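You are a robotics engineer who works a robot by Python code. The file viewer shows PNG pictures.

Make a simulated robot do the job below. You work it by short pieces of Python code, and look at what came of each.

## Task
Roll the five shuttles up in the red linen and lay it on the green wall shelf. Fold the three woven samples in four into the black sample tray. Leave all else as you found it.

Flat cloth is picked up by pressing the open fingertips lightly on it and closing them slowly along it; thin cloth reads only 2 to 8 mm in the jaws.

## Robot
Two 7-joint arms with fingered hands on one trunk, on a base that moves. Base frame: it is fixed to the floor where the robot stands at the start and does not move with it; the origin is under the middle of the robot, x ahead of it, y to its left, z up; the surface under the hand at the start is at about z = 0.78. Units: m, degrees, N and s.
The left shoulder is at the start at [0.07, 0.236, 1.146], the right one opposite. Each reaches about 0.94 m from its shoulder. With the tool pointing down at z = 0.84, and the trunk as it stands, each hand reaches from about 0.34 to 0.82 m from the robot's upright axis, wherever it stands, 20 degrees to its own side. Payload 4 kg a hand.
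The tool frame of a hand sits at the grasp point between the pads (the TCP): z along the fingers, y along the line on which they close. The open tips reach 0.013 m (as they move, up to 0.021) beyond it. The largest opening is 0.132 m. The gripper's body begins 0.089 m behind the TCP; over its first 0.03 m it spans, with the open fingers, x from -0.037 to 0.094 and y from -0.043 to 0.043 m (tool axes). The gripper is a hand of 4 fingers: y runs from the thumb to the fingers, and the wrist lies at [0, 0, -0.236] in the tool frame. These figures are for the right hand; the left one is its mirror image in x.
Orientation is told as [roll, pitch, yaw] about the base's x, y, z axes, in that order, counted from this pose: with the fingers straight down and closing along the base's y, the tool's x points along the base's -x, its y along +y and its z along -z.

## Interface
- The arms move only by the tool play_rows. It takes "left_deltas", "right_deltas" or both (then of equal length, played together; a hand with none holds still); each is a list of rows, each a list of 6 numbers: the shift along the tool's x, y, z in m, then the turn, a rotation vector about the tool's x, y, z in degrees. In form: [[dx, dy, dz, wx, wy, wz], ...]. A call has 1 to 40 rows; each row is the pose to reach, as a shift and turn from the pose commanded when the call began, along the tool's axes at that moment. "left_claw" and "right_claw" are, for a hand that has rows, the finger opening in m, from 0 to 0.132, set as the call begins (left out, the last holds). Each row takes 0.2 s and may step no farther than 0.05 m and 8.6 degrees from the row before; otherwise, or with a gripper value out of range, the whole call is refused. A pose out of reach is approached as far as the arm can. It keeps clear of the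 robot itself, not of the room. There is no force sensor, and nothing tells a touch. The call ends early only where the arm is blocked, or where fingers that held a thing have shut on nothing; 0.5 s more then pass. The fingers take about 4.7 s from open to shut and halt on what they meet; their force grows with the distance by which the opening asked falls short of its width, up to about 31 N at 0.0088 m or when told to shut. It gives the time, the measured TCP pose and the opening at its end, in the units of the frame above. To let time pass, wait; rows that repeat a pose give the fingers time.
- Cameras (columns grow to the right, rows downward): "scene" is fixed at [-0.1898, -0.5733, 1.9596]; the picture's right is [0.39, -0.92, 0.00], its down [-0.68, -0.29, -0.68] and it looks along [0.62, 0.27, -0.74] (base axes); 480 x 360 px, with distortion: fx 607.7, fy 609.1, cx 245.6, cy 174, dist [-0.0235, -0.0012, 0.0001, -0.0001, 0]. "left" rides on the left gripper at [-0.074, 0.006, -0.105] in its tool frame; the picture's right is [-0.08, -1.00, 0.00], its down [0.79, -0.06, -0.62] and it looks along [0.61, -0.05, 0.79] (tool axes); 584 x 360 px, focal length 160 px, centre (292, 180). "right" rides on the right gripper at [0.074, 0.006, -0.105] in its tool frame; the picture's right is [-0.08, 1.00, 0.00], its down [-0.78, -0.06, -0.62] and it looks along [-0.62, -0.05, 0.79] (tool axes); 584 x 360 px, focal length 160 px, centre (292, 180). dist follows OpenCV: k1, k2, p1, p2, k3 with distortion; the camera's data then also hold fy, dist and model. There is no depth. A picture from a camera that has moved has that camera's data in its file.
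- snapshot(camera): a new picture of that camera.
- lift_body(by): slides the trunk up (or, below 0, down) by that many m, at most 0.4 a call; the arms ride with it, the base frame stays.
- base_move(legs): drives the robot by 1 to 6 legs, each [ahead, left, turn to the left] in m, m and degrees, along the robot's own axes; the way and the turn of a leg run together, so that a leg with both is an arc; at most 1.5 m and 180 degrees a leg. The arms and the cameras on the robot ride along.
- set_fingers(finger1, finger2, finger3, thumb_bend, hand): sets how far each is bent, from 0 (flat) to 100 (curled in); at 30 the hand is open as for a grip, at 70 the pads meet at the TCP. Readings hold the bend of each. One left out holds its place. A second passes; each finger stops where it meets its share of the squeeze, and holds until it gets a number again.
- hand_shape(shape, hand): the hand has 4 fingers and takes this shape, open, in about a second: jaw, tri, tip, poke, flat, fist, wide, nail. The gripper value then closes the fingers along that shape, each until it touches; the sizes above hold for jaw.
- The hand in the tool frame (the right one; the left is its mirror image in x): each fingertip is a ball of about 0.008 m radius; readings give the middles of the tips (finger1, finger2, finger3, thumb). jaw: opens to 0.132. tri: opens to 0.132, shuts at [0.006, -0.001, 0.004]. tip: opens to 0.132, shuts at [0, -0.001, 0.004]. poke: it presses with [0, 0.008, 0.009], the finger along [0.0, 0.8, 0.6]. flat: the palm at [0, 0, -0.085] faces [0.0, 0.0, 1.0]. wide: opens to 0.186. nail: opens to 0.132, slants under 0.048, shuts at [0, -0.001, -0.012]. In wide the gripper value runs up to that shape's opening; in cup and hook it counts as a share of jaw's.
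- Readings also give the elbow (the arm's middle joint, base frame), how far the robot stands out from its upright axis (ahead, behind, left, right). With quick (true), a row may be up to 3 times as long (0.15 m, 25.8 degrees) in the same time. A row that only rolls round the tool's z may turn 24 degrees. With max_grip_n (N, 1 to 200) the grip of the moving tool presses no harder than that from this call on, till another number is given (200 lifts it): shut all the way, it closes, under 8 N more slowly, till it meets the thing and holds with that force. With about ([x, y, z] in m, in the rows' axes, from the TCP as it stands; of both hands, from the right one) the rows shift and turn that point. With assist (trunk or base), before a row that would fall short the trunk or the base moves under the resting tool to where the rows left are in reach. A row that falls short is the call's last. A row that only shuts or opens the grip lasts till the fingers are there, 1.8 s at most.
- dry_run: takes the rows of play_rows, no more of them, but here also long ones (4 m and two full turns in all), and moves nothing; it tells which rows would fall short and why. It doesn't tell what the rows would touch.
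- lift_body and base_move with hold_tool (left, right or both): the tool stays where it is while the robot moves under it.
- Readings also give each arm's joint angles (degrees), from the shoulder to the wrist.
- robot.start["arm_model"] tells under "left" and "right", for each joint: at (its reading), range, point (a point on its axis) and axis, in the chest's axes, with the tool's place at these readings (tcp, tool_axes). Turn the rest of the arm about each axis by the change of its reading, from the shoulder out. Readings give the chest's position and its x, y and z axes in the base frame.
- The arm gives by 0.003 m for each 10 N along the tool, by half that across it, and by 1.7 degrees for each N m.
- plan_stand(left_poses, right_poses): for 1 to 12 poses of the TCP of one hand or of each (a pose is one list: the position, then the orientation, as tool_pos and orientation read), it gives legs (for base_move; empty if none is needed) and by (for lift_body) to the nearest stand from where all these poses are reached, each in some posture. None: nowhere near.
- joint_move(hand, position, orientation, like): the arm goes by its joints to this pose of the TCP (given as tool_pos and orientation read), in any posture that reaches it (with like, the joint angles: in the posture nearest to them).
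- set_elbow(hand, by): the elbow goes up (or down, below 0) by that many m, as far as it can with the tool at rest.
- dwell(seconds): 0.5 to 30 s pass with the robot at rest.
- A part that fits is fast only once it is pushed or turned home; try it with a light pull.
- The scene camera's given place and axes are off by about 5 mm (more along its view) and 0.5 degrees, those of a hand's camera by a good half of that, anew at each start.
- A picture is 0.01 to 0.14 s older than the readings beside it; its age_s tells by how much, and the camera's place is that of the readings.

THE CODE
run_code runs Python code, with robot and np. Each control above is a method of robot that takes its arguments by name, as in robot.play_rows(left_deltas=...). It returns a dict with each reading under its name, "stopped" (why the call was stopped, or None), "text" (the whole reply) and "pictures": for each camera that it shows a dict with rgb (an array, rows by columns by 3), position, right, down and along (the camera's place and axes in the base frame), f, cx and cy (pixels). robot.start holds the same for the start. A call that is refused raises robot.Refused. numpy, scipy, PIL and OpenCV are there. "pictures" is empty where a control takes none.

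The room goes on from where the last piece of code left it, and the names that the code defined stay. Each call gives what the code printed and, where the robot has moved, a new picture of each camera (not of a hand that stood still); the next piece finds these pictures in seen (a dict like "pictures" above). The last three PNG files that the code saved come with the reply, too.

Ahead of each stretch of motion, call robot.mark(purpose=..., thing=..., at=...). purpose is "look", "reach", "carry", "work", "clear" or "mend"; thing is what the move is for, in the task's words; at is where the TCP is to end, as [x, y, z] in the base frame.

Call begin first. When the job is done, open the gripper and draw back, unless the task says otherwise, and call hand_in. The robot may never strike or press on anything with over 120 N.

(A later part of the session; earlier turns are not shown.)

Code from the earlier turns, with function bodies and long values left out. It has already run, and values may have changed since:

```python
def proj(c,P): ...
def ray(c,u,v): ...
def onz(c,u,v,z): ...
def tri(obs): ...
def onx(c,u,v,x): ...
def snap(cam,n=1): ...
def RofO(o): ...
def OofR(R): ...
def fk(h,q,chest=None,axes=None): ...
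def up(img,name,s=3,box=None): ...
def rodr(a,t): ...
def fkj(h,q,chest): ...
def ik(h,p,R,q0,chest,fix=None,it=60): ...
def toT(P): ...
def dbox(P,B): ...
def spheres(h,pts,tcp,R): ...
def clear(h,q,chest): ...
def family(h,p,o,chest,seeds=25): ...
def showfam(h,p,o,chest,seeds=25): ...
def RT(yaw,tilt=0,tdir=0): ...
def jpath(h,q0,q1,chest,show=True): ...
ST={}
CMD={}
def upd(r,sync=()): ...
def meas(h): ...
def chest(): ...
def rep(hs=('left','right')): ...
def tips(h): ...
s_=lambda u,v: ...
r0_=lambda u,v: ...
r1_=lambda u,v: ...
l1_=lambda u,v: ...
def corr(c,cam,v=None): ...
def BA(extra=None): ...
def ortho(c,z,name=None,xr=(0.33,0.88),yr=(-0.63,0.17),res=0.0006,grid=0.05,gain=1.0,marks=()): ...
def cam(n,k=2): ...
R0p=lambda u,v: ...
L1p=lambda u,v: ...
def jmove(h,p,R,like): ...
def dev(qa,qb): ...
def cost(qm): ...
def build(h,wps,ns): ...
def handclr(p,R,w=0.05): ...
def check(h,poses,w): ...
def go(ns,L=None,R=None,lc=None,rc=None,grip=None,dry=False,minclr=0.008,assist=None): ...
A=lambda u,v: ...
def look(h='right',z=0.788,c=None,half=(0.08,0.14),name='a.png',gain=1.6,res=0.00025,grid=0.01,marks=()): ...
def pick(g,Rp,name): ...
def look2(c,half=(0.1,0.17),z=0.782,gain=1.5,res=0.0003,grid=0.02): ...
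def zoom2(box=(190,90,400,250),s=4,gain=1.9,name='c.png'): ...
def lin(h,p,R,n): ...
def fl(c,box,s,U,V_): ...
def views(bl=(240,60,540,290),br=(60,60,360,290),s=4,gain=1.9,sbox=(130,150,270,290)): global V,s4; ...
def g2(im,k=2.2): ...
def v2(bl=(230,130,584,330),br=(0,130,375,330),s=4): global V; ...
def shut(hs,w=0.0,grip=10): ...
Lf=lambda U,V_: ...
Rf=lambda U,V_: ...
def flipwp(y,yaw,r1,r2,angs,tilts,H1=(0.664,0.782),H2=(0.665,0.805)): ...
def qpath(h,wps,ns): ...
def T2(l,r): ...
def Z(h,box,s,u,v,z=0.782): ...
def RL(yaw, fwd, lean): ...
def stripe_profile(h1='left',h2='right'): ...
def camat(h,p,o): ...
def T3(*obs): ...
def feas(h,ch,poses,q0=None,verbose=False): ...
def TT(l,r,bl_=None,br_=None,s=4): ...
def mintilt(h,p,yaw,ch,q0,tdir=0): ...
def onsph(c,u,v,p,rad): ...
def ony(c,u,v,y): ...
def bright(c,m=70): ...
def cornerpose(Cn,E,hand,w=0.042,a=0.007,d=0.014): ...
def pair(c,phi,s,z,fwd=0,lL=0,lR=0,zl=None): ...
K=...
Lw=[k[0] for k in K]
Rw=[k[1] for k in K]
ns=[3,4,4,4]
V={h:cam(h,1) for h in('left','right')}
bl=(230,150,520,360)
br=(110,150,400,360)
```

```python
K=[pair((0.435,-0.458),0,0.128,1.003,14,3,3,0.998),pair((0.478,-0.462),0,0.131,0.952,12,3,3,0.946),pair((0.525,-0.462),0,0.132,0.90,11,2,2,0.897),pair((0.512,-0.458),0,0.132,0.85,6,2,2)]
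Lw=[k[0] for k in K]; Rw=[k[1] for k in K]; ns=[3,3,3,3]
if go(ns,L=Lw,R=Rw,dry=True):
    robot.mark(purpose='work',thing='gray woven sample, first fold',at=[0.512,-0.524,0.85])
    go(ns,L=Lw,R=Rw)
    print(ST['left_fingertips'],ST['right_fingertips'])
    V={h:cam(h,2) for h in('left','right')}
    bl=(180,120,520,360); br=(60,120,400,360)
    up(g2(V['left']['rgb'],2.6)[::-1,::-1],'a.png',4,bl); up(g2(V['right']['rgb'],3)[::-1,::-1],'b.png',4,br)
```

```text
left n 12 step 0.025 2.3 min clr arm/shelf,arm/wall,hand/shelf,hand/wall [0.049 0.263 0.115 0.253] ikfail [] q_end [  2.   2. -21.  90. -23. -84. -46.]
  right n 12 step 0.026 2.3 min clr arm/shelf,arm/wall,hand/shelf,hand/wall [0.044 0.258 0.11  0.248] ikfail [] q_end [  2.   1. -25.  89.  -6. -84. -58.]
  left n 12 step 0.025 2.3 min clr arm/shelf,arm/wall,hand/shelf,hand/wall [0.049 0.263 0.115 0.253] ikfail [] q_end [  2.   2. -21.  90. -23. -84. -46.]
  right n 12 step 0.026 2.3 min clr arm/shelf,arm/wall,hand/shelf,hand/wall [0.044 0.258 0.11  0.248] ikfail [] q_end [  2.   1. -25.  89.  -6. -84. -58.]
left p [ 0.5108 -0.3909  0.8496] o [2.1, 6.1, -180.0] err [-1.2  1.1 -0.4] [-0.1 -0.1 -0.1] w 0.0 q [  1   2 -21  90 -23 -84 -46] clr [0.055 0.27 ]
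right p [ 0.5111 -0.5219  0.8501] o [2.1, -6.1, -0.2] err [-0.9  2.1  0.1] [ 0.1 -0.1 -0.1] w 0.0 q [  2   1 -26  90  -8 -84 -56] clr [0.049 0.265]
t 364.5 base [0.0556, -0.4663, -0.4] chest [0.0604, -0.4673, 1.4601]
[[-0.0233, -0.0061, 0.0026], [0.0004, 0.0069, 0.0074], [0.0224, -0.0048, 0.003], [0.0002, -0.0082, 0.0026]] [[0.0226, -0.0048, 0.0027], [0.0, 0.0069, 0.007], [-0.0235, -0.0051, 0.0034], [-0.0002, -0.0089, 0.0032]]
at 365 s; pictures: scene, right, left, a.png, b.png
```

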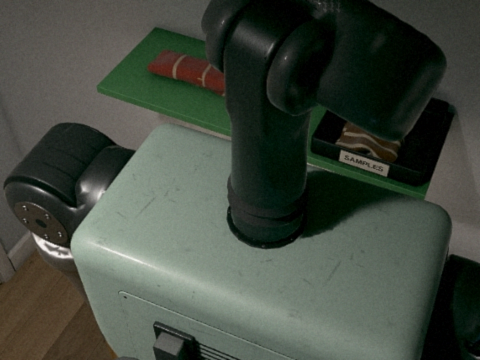

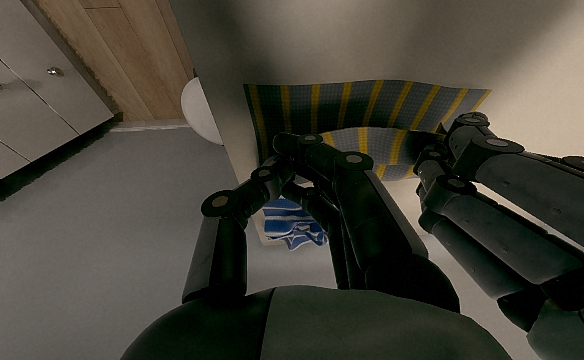

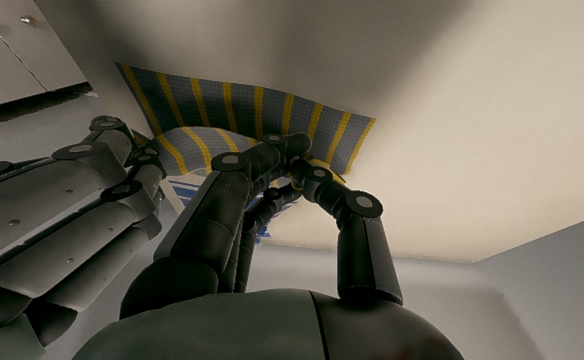

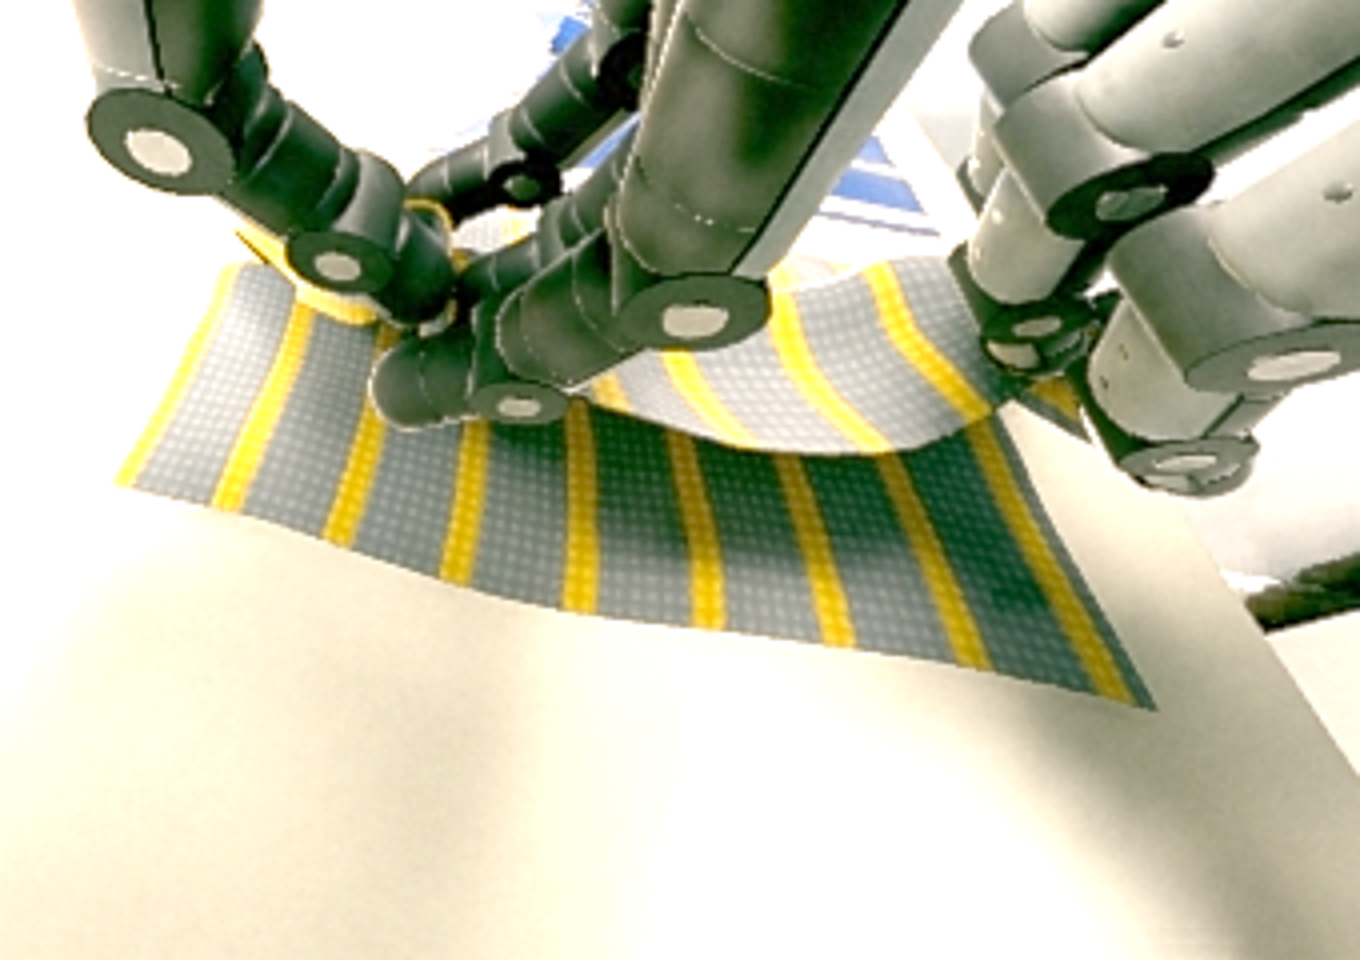

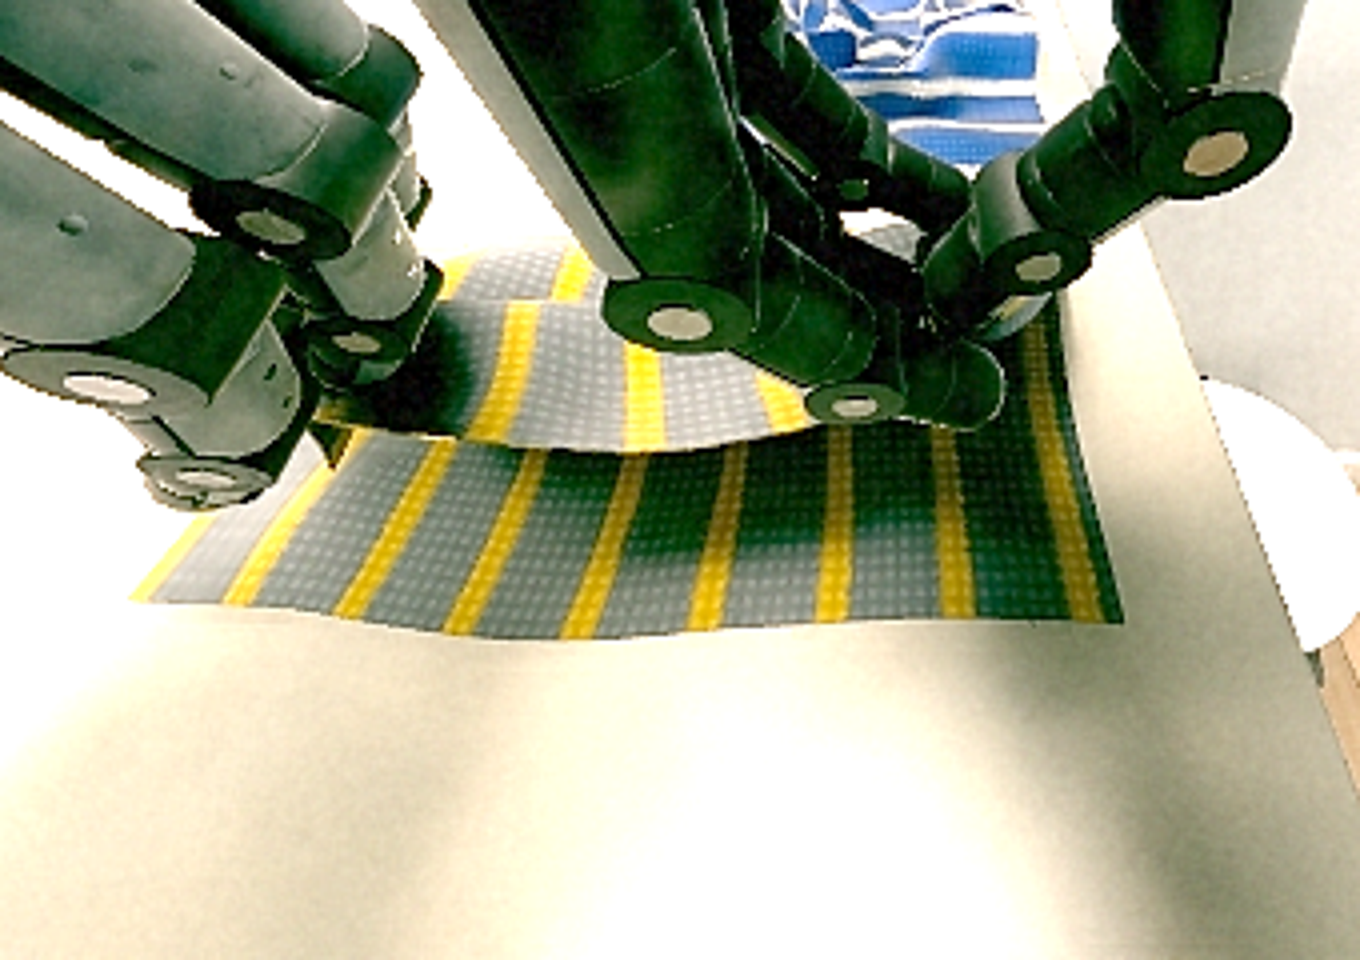

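```python
for l,r_ in [((115,484),(130,600)),((226,508),(238,604)),((337,543),(348,617)),((455,583),(458,633)),((578,611),(576,637)),((709,628),(704,629)),((838,646),(831,620)),((975,667),(958,616)),((1118,698),(1087,620)),((1158,710),(1125,623))]:
    print(TT(l,r_),Z('left',bl,4,*l),Z('right',br,4,*r_))
print('top')
for l,r_ in [((613,408),(333,418)),((738,443),(485,441)),((873,453),(645,451)),((978,416),(790,430))]: print(TT(l,r_))
```

```text
(array([ 0.4942, -0.3027,  0.7684]), 0.0014) [ 0.4905 -0.3093  0.782 ] [ 0.4877 -0.3199  0.782 ]
(array([ 0.4901, -0.3348,  0.7694]), 0.0014) [ 0.4871 -0.3387  0.782 ] [ 0.4843 -0.3485  0.782 ]
(array([ 0.4845, -0.3656,  0.7681]), 0.0012) [ 0.4813 -0.3676  0.782 ] [ 0.4788 -0.378   0.782 ]
(array([ 0.4777, -0.397 ,  0.7684]), 0.001) [ 0.4749 -0.3965  0.782 ] [ 0.4729 -0.4066  0.782 ]
(array([ 0.4741, -0.4278,  0.7684]), 0.0009) [ 0.4714 -0.425   0.782 ] [ 0.4696 -0.435   0.782 ]
(array([ 0.473 , -0.4599,  0.7683]), 0.0009) [ 0.4704 -0.4546  0.782 ] [ 0.4686 -0.4646  0.782 ]
(array([ 0.4722, -0.4915,  0.7672]), 0.0007) [ 0.4692 -0.4832  0.782 ] [ 0.4678 -0.494   0.782 ]
(array([ 0.4702, -0.5234,  0.7677]), 0.0008) [ 0.4676 -0.5128  0.782 ] [ 0.466  -0.5232  0.782 ]
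(array([ 0.4665, -0.5549,  0.7678]), 0.0008) [ 0.4642 -0.5419  0.782 ] [ 0.4626 -0.5522  0.782 ]
(array([ 0.4652, -0.5642,  0.7667]), 0.0007) [ 0.4626 -0.5494  0.782 ] [ 0.4613 -0.5605  0.782 ]
top
(array([ 0.4866, -0.4189,  0.8511]), 0.0026)
(array([ 0.4848, -0.4417,  0.8441]), 0.0015)
(array([ 0.4855, -0.468 ,  0.8386]), 0.0009)
(array([ 0.4928, -0.4932,  0.8353]), 0.0045)
at 365 s; pictures: none, as the robot has not moved
```

```python
Lw=[((0.499,-0.379,0.818),RT(175,1)),((0.496,-0.3755,0.7925),RT(173,0))]
Rw=[((0.484,-0.508,0.818),RT(-4,1)),((0.478,-0.504,0.792),RT(-6,0))]
robot.mark(purpose='work',thing='gray woven sample, first fold',at=[0.478,-0.503,0.793])
go([3,3],L=Lw,R=Rw)
V={h:cam(h,2) for h in('left','right')}
bl=(150,90,490,330); br=(90,90,430,330)
up(g2(V['left']['rgb'],2.6)[::-1,::-1],'a.png',4,bl); up(g2(V['right']['rgb'],3)[::-1,::-1],'b.png',4,br)
```

```text
left n 6 step 0.016 3.3 min clr arm/shelf,arm/wall,hand/shelf,hand/wall [0.054 0.27  0.192 0.271] ikfail [] q_end [  5.   3. -21.  78. -26. -81. -51.]
  right n 6 step 0.020 3.0 min clr arm/shelf,arm/wall,hand/shelf,hand/wall [0.052 0.269 0.192 0.269] ikfail [] q_end [  3.  -1. -29.  78.  -4. -81. -51.]
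left p [ 0.496  -0.3744  0.7954] o [0.1, 0.2, 173.2] err [0.  1.1 2.9] [-0.1 -0.2  0.2] w 0.0 q [  4   3 -21  79 -26 -80 -50] clr [0.079 0.277]
right p [ 0.4783 -0.5014  0.7949] o [0.0, -0.5, -6.0] err [0.3 2.6 2.9] [-0.1 -0.5  0. ] w 0.0 q [  4  -1 -30  78  -4 -81 -50] clr [0.089 0.29 ]
t 366.0 base [0.0556, -0.4663, -0.4] chest [0.0591, -0.4675, 1.4604]
at 366 s; pictures: scene, right, left, a.png, b.png
```

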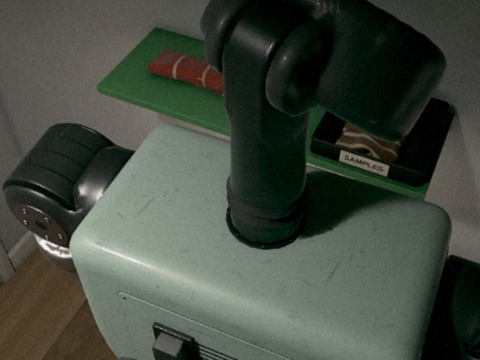

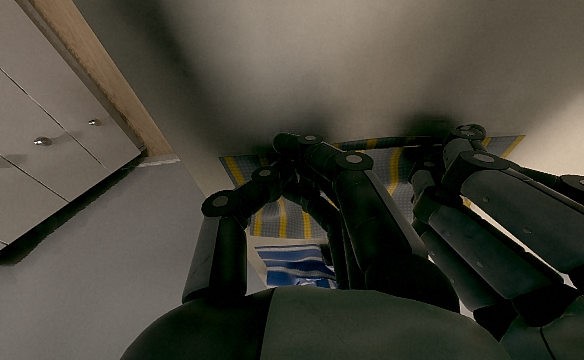

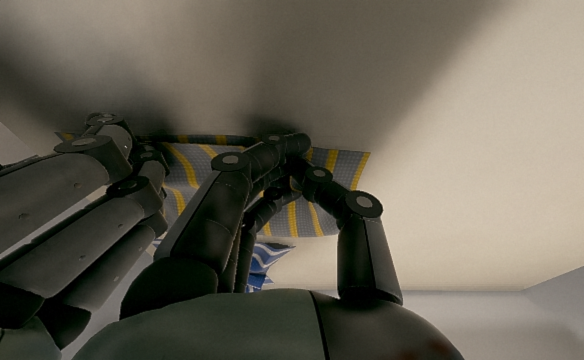

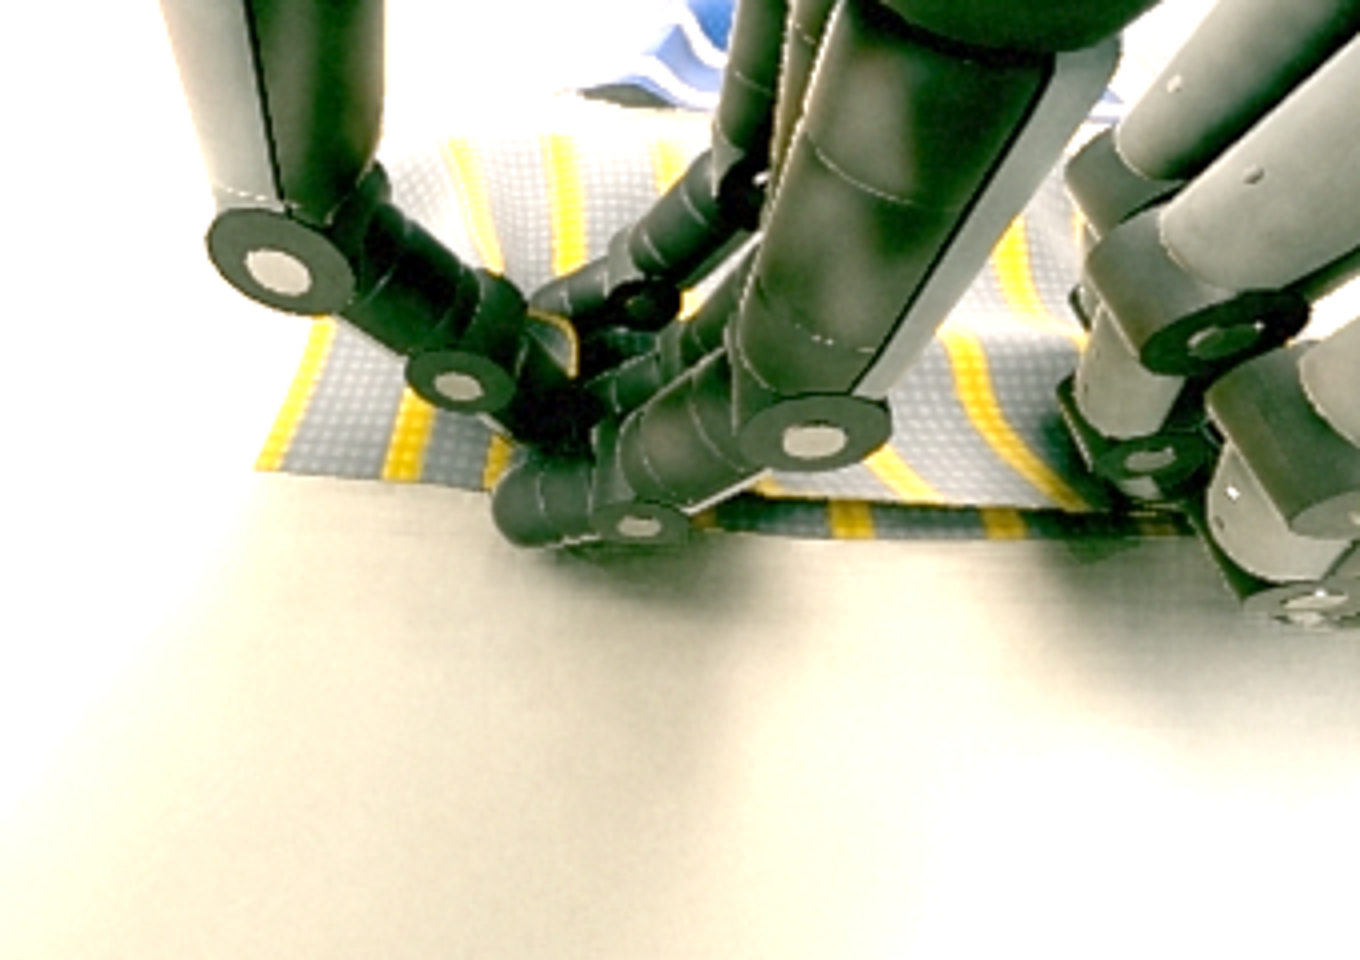

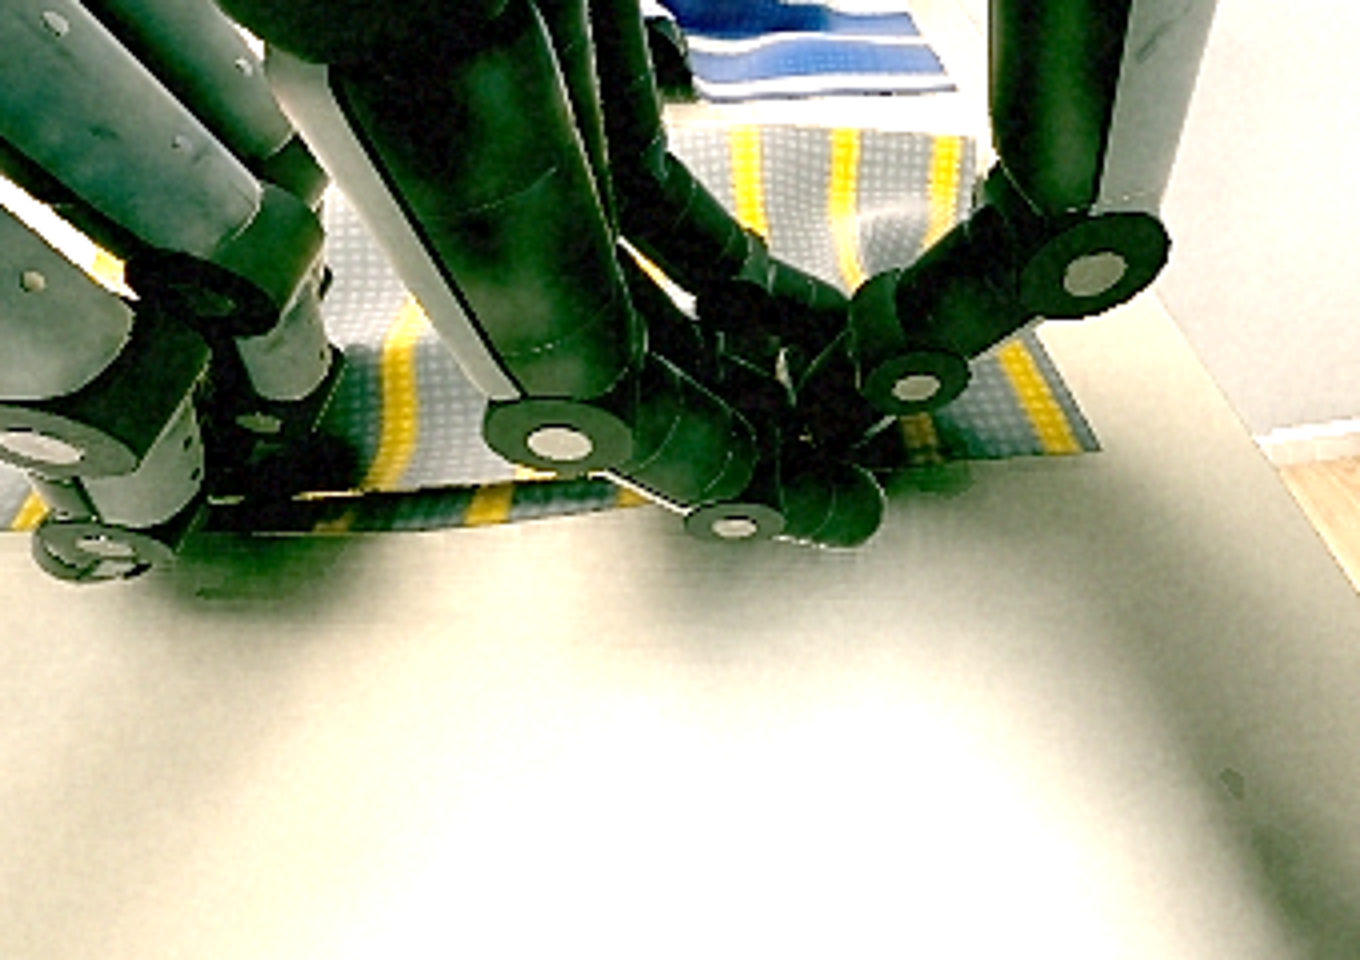

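```python
pl,Rl=CMD['left']; pr,Rr=CMD['right']
el=-Rl[:,1]; er=-Rr[:,1]
dz=np.array([0,0,0.0008])
Lw=[(pl+dz+el*0.028*min(1,(i+1)/9)+np.array([-0.002,0,0])*(i+1)/9,Rl) for i in range(9)]
Rw=[(pr+dz+er*0.022*min(1,(i+1)/7.5)+np.array([-0.002,0,0])*(i+1)/9,Rr) for i in range(9)]
Lw+=[(Lw[-1][0]+np.array([0,0.002,0.015]),Rl),((0.48,-0.315,0.86),RT(177,2))]
Rw+=[(Rw[-1][0]+np.array([0,-0.001,0.015]),Rr),((0.47,-0.505,0.86),RT(-6,2))]
ns=[1]*9+[2,3]
robot.mark(purpose='clear',thing='gray woven sample, smooth the corners and let go',at=[0.47,-0.505,0.86])
go(ns,L=Lw,R=Rw,lc=0.051,rc=0.043)
V={h:cam(h,2) for h in('left','right')}
bl=(200,100,540,340); br=(60,100,400,340)
up(g2(V['left']['rgb'])[::-1,::-1],'a.png',4,bl); up(g2(V['right']['rgb'],2.6)[::-1,::-1],'b.png',4,br)
```

```text
left n 14 step 0.028 2.2 min clr arm/shelf,arm/wall,hand/shelf,hand/wall [0.063 0.275 0.186 0.281] ikfail [] q_end [ -4.   0.  -6.  97. -33. -91. -54.]
  right n 14 step 0.025 1.0 min clr arm/shelf,arm/wall,hand/shelf,hand/wall [0.07  0.289 0.186 0.296] ikfail [] q_end [  0.   1. -30.  93.  -4. -91. -49.]
left p [ 0.4792 -0.3131  0.86  ] o [0.0, 2.0, 177.2] err [-0.8  1.9  0. ] [-0.1  0.   0.2] w 0.0516 q [ -5   0  -6  98 -33 -91 -54] clr [0.068 0.299]
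right p [ 0.4698 -0.5028  0.8602] o [0.2, -1.9, -5.9] err [-0.2  2.2  0.2] [0.  0.1 0.1] w 0.0421 q [  0   1 -31  93  -5 -91 -48] clr [0.07  0.301]
t 369.3 base [0.0556, -0.4663, -0.4] chest [0.0601, -0.4675, 1.4601]
at 369 s; pictures: scene, right, left, a.png, b.png
```

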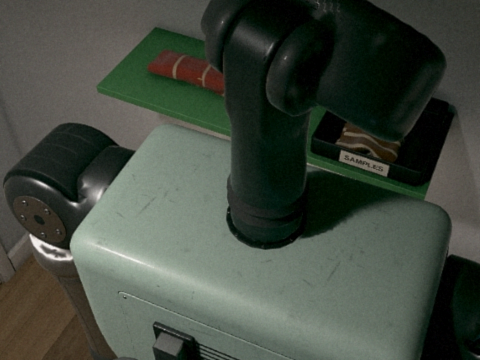

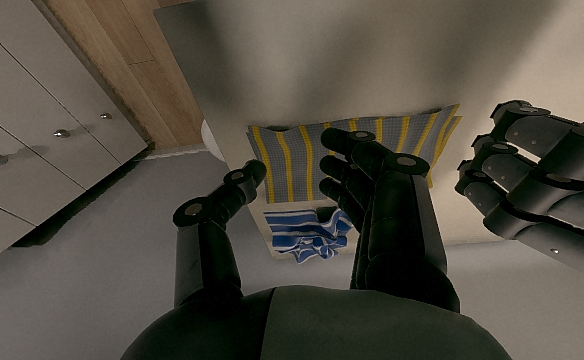

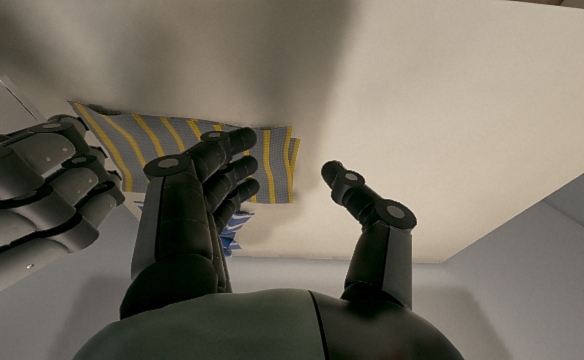

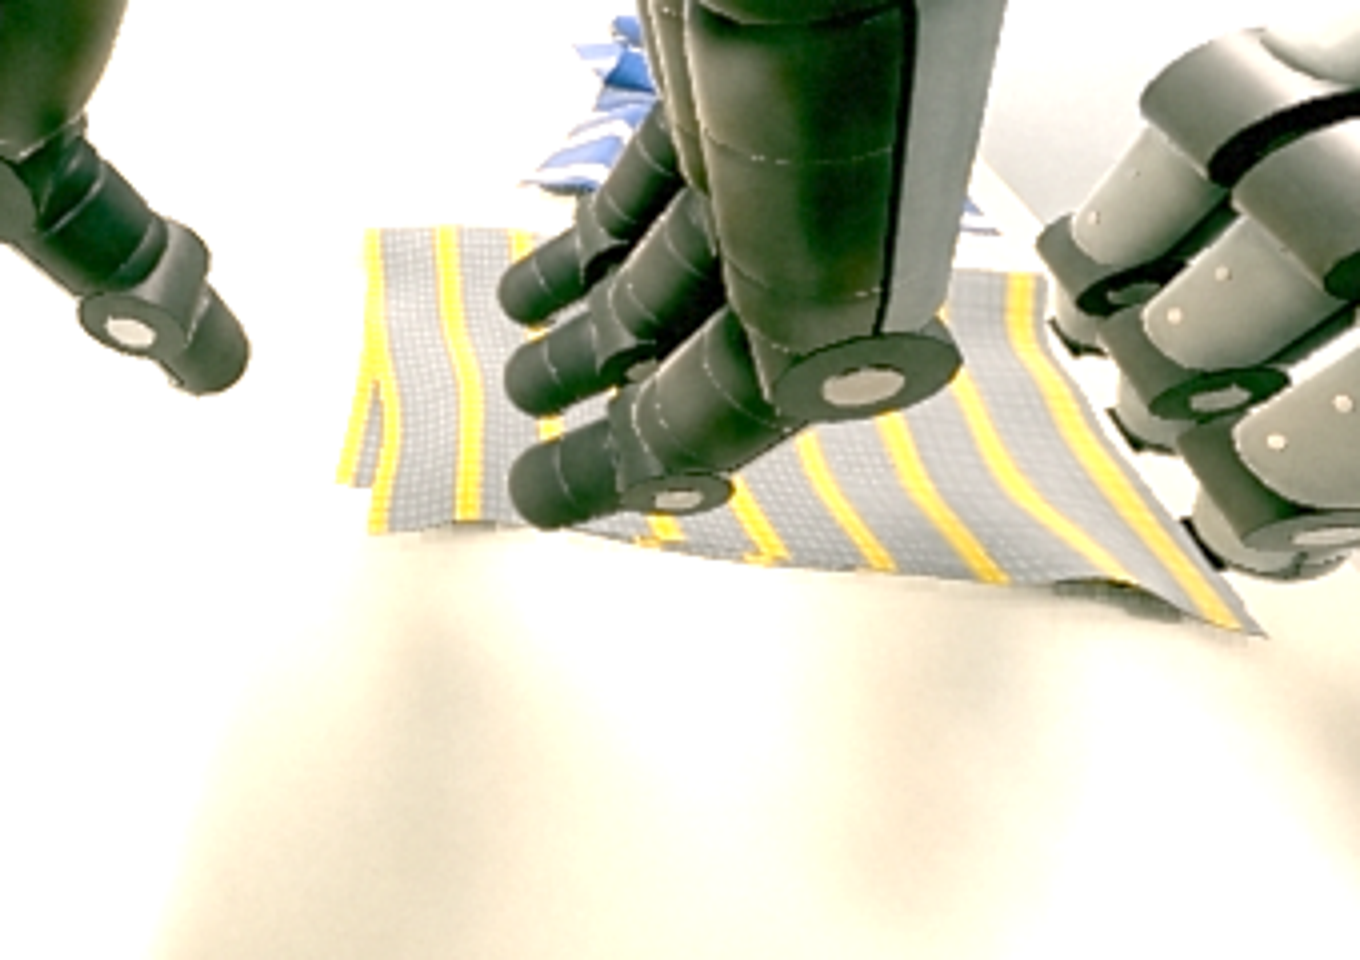

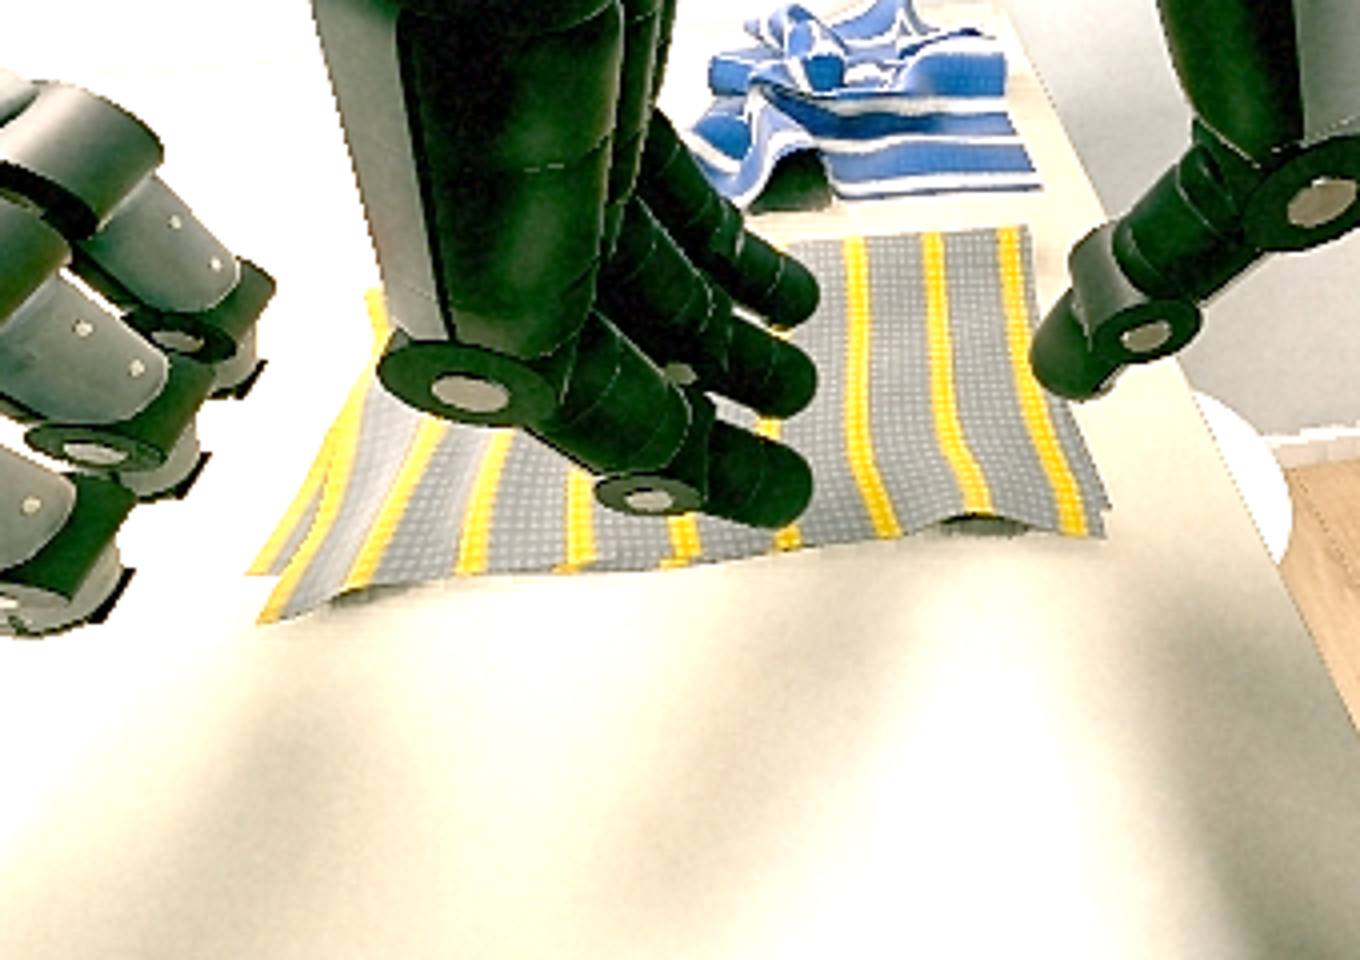

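```python
print('near',Z('right',br,4,258,623),Z('right',br,4,683,563),Z('right',br,4,1106,538),'far R',Z('right',br,4,1028,227,0.792),Z('right',br,4,853,238,0.792))
print('left cam near',Z('left',bl,4,368,533),Z('left',bl,4,770,560),Z('left',bl,4,1268,636),'far L',Z('left',bl,4,367,229,0.792),Z('left',bl,4,520,232,0.792))
print(TT((1043,275),(1028,227)),TT((367,229),(368,290)))
ortho(V['right'],0.786,'b.png',xr=(0.42,0.65),yr=(-0.60,-0.28),res=0.0003,grid=0.02,gain=2.2)
```

```text
near [ 0.473  -0.3209  0.782 ] [ 0.4682 -0.4325  0.782 ] [ 0.453 -0.552  0.782] far R [ 0.5742 -0.5628  0.792 ] [ 0.5814 -0.4938  0.792 ]
left cam near [ 0.4747 -0.3119  0.782 ] [ 0.47   -0.4235  0.782 ] [ 0.4538 -0.5447  0.782 ] far L [ 0.5919 -0.3084  0.792 ] [ 0.5918 -0.368   0.792 ]
(array([ 0.5797, -0.565 ,  0.7865]), 0.0002) (array([ 0.5963, -0.3082,  0.7864]), 0.0012)
at 369 s; pictures: b.png
```

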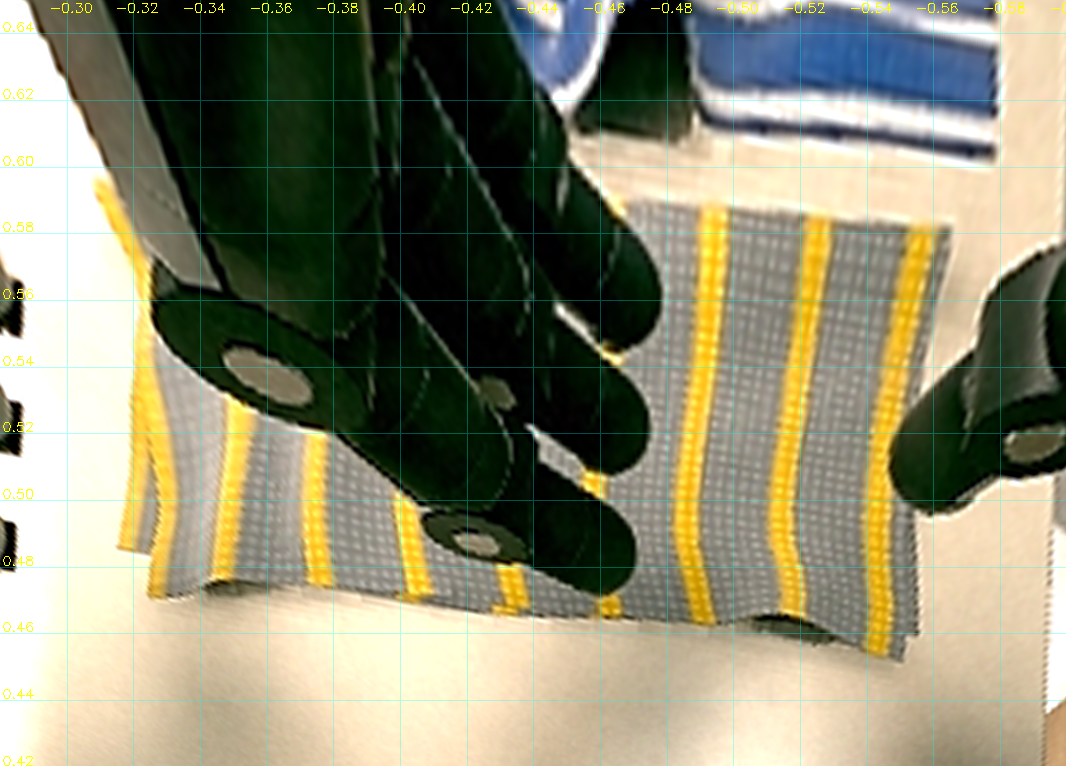

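```python
robot.mark(purpose='reach',thing='gray woven sample, middle of the strip',at=[0.528,-0.437,0.793])
go([3,2,2],R=[((0.515,-0.452,0.84),RT(-4,1)),((0.527,-0.439,0.815),RT(-4,0)),((0.5275,-0.439,0.7912),RT(-4,0))],L=[((0.495,-0.28,0.865),RT(180,3)),((0.50,-0.27,0.865),RT(180,3)),None],rc=0.056)
print(tips('right').round(4))
V={h:cam(h,2) for h in('right',)}
br=(120,70,460,310)
up(g2(V['right']['rgb'],2.6)[::-1,::-1],'b.png',3.5,br)
```

```text
left n 7 step 0.017 1.5 min clr arm/shelf,arm/wall,hand/shelf,hand/wall [0.051 0.28  0.175 0.283] ikfail [] q_end [ -3.  -1.   2.  97. -34. -91. -57.]
  right n 7 step 0.032 1.0 min clr arm/shelf,arm/wall,hand/shelf,hand/wall [0.035 0.242 0.186 0.25 ] ikfail [] q_end [ 15.  -9. -32.  59.  -4. -77. -49.]
left p [ 0.4988 -0.2683  0.8651] o [0.0, 3.0, 179.8] err [-1.2  1.7  0.1] [-0.   0.  -0.2] w 0.0516 q [ -4   0   2  97 -34 -90 -57] clr [0.054 0.283]
right p [ 0.5276 -0.4363  0.7934] o [0.0, -0.4, -4.1] err [0.1 2.7 2.2] [-0.  -0.4 -0.1] w 0.0545 q [ 18  -7 -35  58 -20 -76 -31] clr [0.061 0.243]
t 371.6 base [0.0556, -0.4663, -0.4] chest [0.0596, -0.4667, 1.461]
[[ 0.5068 -0.3996  0.7878]
 [ 0.5299 -0.4017  0.7868]
 [ 0.5531 -0.4019  0.7891]
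 [ 0.5253 -0.4737  0.7894]]
at 372 s; pictures: scene, right, left, b.png
```

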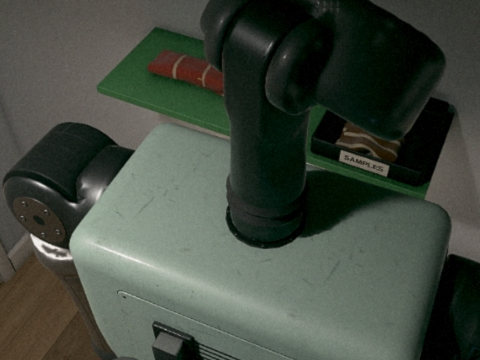

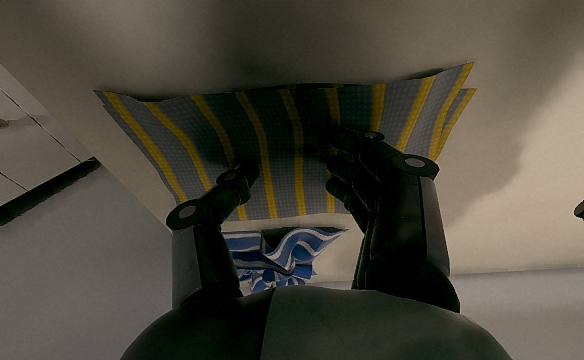

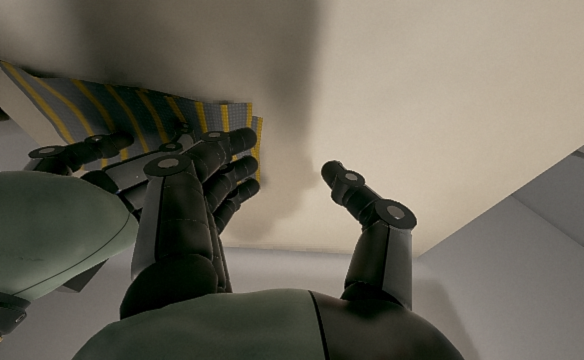

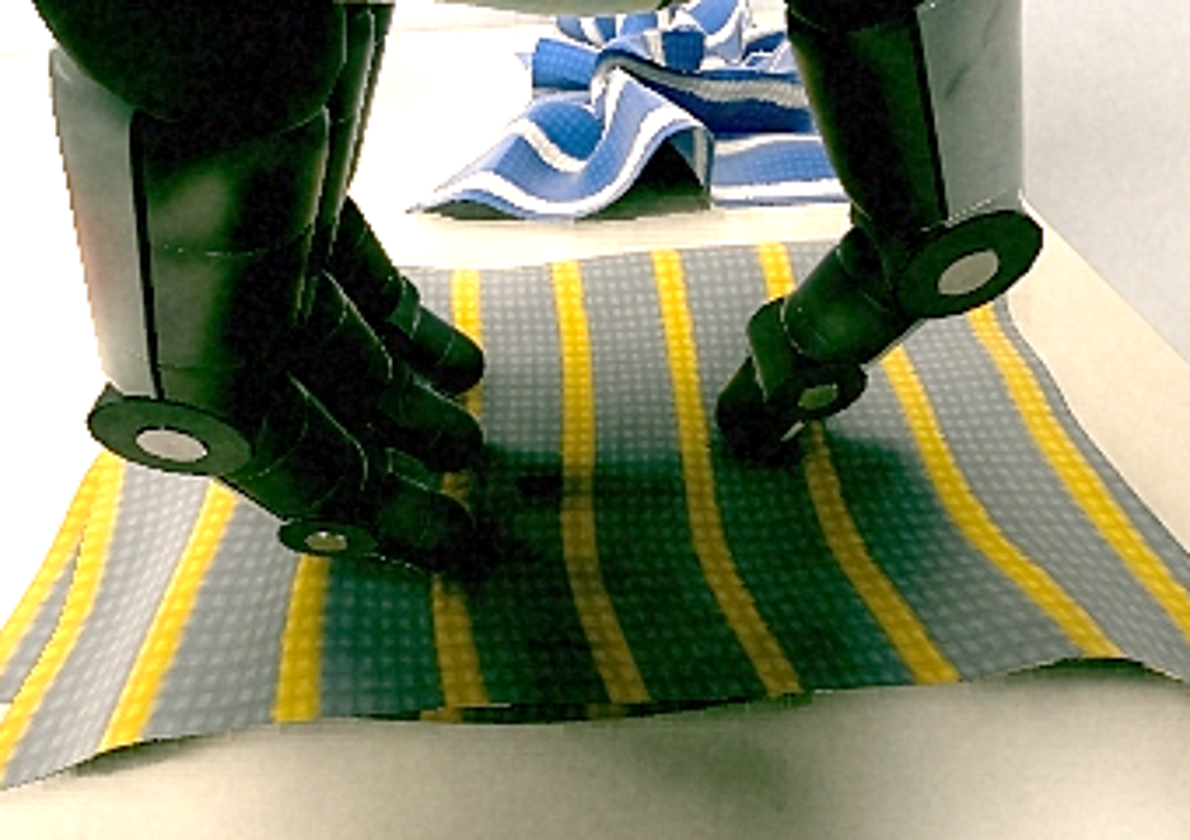

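```python
shut(['right'],0.0,10)
if ST['right_gripper_width']>0.008: shut(['right'],0.0,10)
robot.mark(purpose='work',thing='gray woven sample, second fold',at=[0.495,-0.455,0.95])
go([3,3,3],R=[((0.525,-0.439,0.825),RT(-4,1)),((0.508,-0.445,0.885),RT(-4,4)),((0.495,-0.455,0.95),RT(-6,7))])
print(ST['right_fingertips'])
```

```text
right p [ 0.5287 -0.4347  0.7942] o [0.0, -0.5, -4.1] err [1.2 4.3 3. ] [-0.  -0.5 -0.1] w 0.0 q [ 18  -7 -35  58 -20 -76 -31] clr [0.059 0.242]
t 374.7 base [0.0556, -0.4663, -0.4] chest [0.06, -0.4662, 1.4609]
[[0.0228, 0.0001, 0.0031], [-0.0005, 0.0049, 0.0061], [-0.0228, -0.002, 0.004], [0.0, -0.0131, 0.0039]]
  right n 9 step 0.028 1.6 min clr arm/shelf,arm/wall,hand/shelf,hand/wall [0.032 0.242 0.096 0.251] ikfail [] q_end [   5.   -4.  -30.   99.  -25. -101.  -29.]
right p [ 0.4947 -0.4522  0.9498] o [0.7, -6.9, -6.0] err [-0.3  2.8 -0.2] [-0.   0.1  0. ] w 0.0 q [   5   -4  -32   99  -25 -101  -28] clr [0.058 0.287]
t 377.1 base [0.0556, -0.4663, -0.4] chest [0.0606, -0.4665, 1.4607]
[[0.0225, -0.0008, 0.0027], [-0.0001, 0.0056, 0.0073], [-0.0236, -0.0041, 0.0025], [-0.0002, -0.0114, 0.0031]]
at 377 s; pictures: scene, right
```

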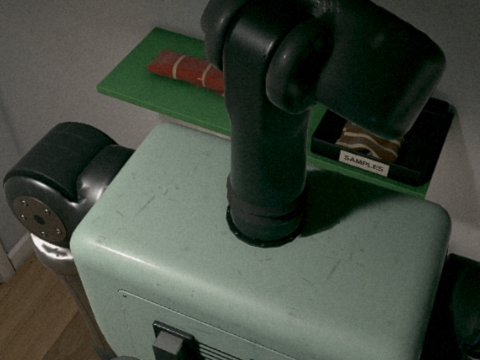

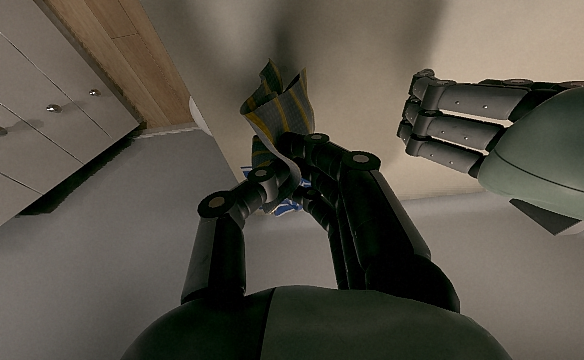

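```python
V={h:cam(h,1) for h in('left','right')}
bl=(300,60,584,340); br=(150,100,430,340)
up(g2(V['left']['rgb'])[::-1,::-1],'a.png',3.5,bl); up(g2(V['right']['rgb'],2.6)[::-1,::-1],'b.png',4,br)
```

```text
at 378 s; pictures: a.png, b.png
```

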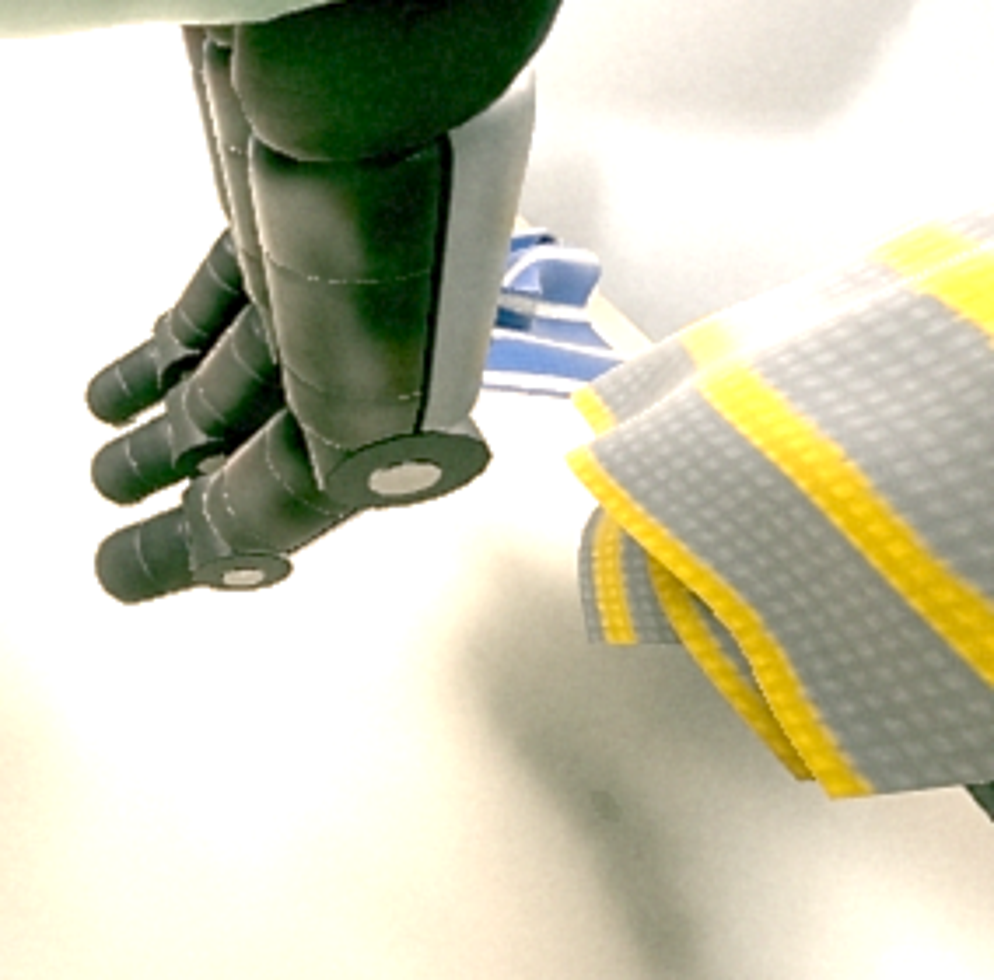

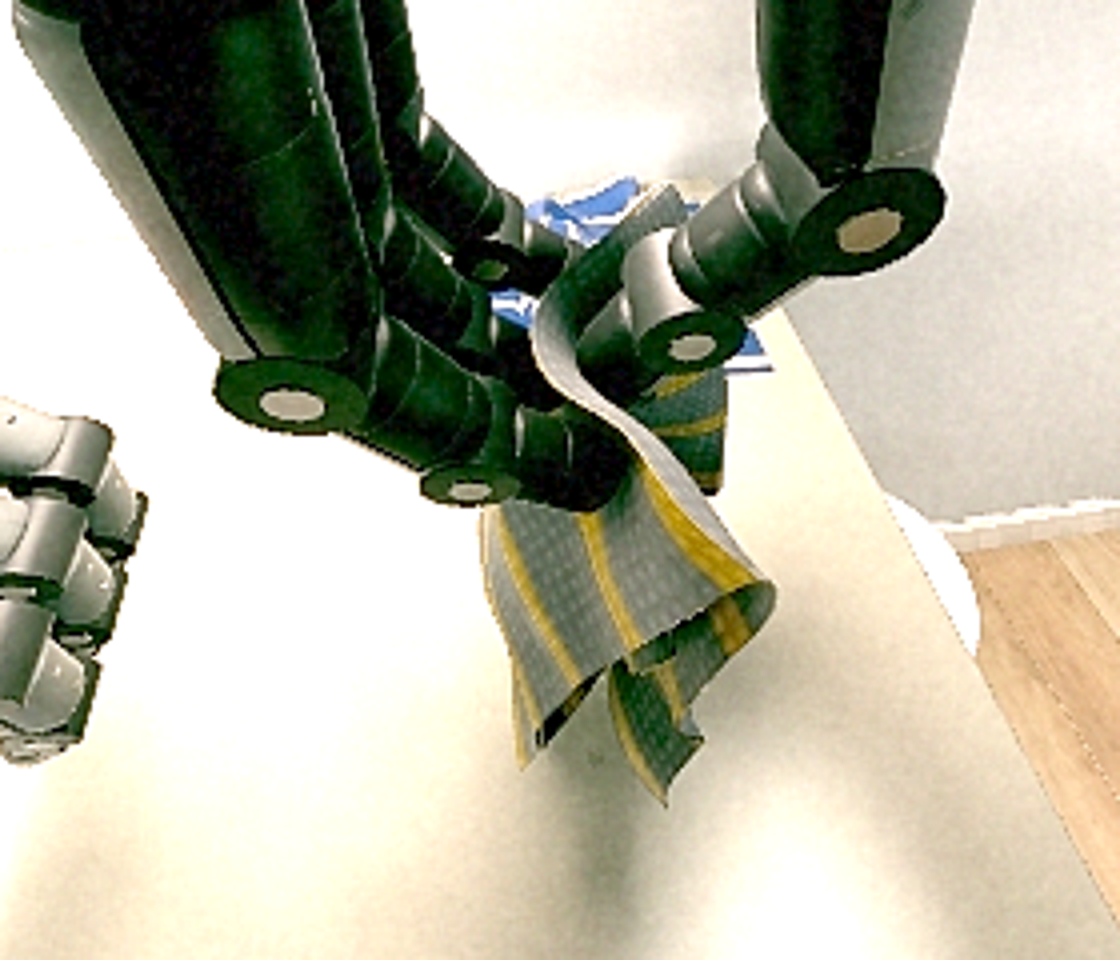

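```python
A=[((0.48,-0.46,1.06),RT(-48,20)),((0.485,-0.465,1.17),RT(-80,42)),((0.505,-0.47,1.28),RT(-90,62)),((0.60,-0.475,1.335),RT(-91,58)),((0.705,-0.478,1.315),RT(-92,45))]
print(go([8,6,4,3,4],R=A,dry=True))
B_=[((0.485,-0.56,1.03),RT(-40,18)),((0.55,-0.68,1.16),RT(-75,36)),((0.635,-0.69,1.29),RT(-90,47)),((0.685,-0.60,1.325),RT(-91,46)),((0.705,-0.478,1.315),RT(-92,45))]
print(go([6,6,5,3,4],R=B_,dry=True))
```

```text
right n 25 step 0.043 7.3 min clr arm/shelf,arm/wall,hand/shelf,hand/wall [0.057 0.127 0.054 0.086] ikfail [13, 14, 15, 16, 17, 18, 19] q_end [  46.    3.  -40.  108.   10. -107.   33.]
DRY: right hand would fall short: row 15, 16, 17, 18, 19, 20 (row 15: joint 6 at its end (1 is at the shoulder); short by 0.003 m and 1.0 degrees; another posture of the arm reaches the last pose; with assist the robot looks for a place from which the rows are in reach)
right fingertips at the last pose, as now bent (base frame): [[0.706, -0.452, 1.313], [0.713, -0.476, 1.314], [0.703, -0.498, 1.31], [0.698, -0.475, 1.304]]
False
  right n 24 step 0.043 7.8 min clr arm/shelf,arm/wall,hand/shelf,hand/wall [0.057 0.127 0.036 0.086] ikfail [] q_end [  44.   -0.  -35.  108.   -2. -107.   39.]
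True
at 378 s; pictures: scene
```

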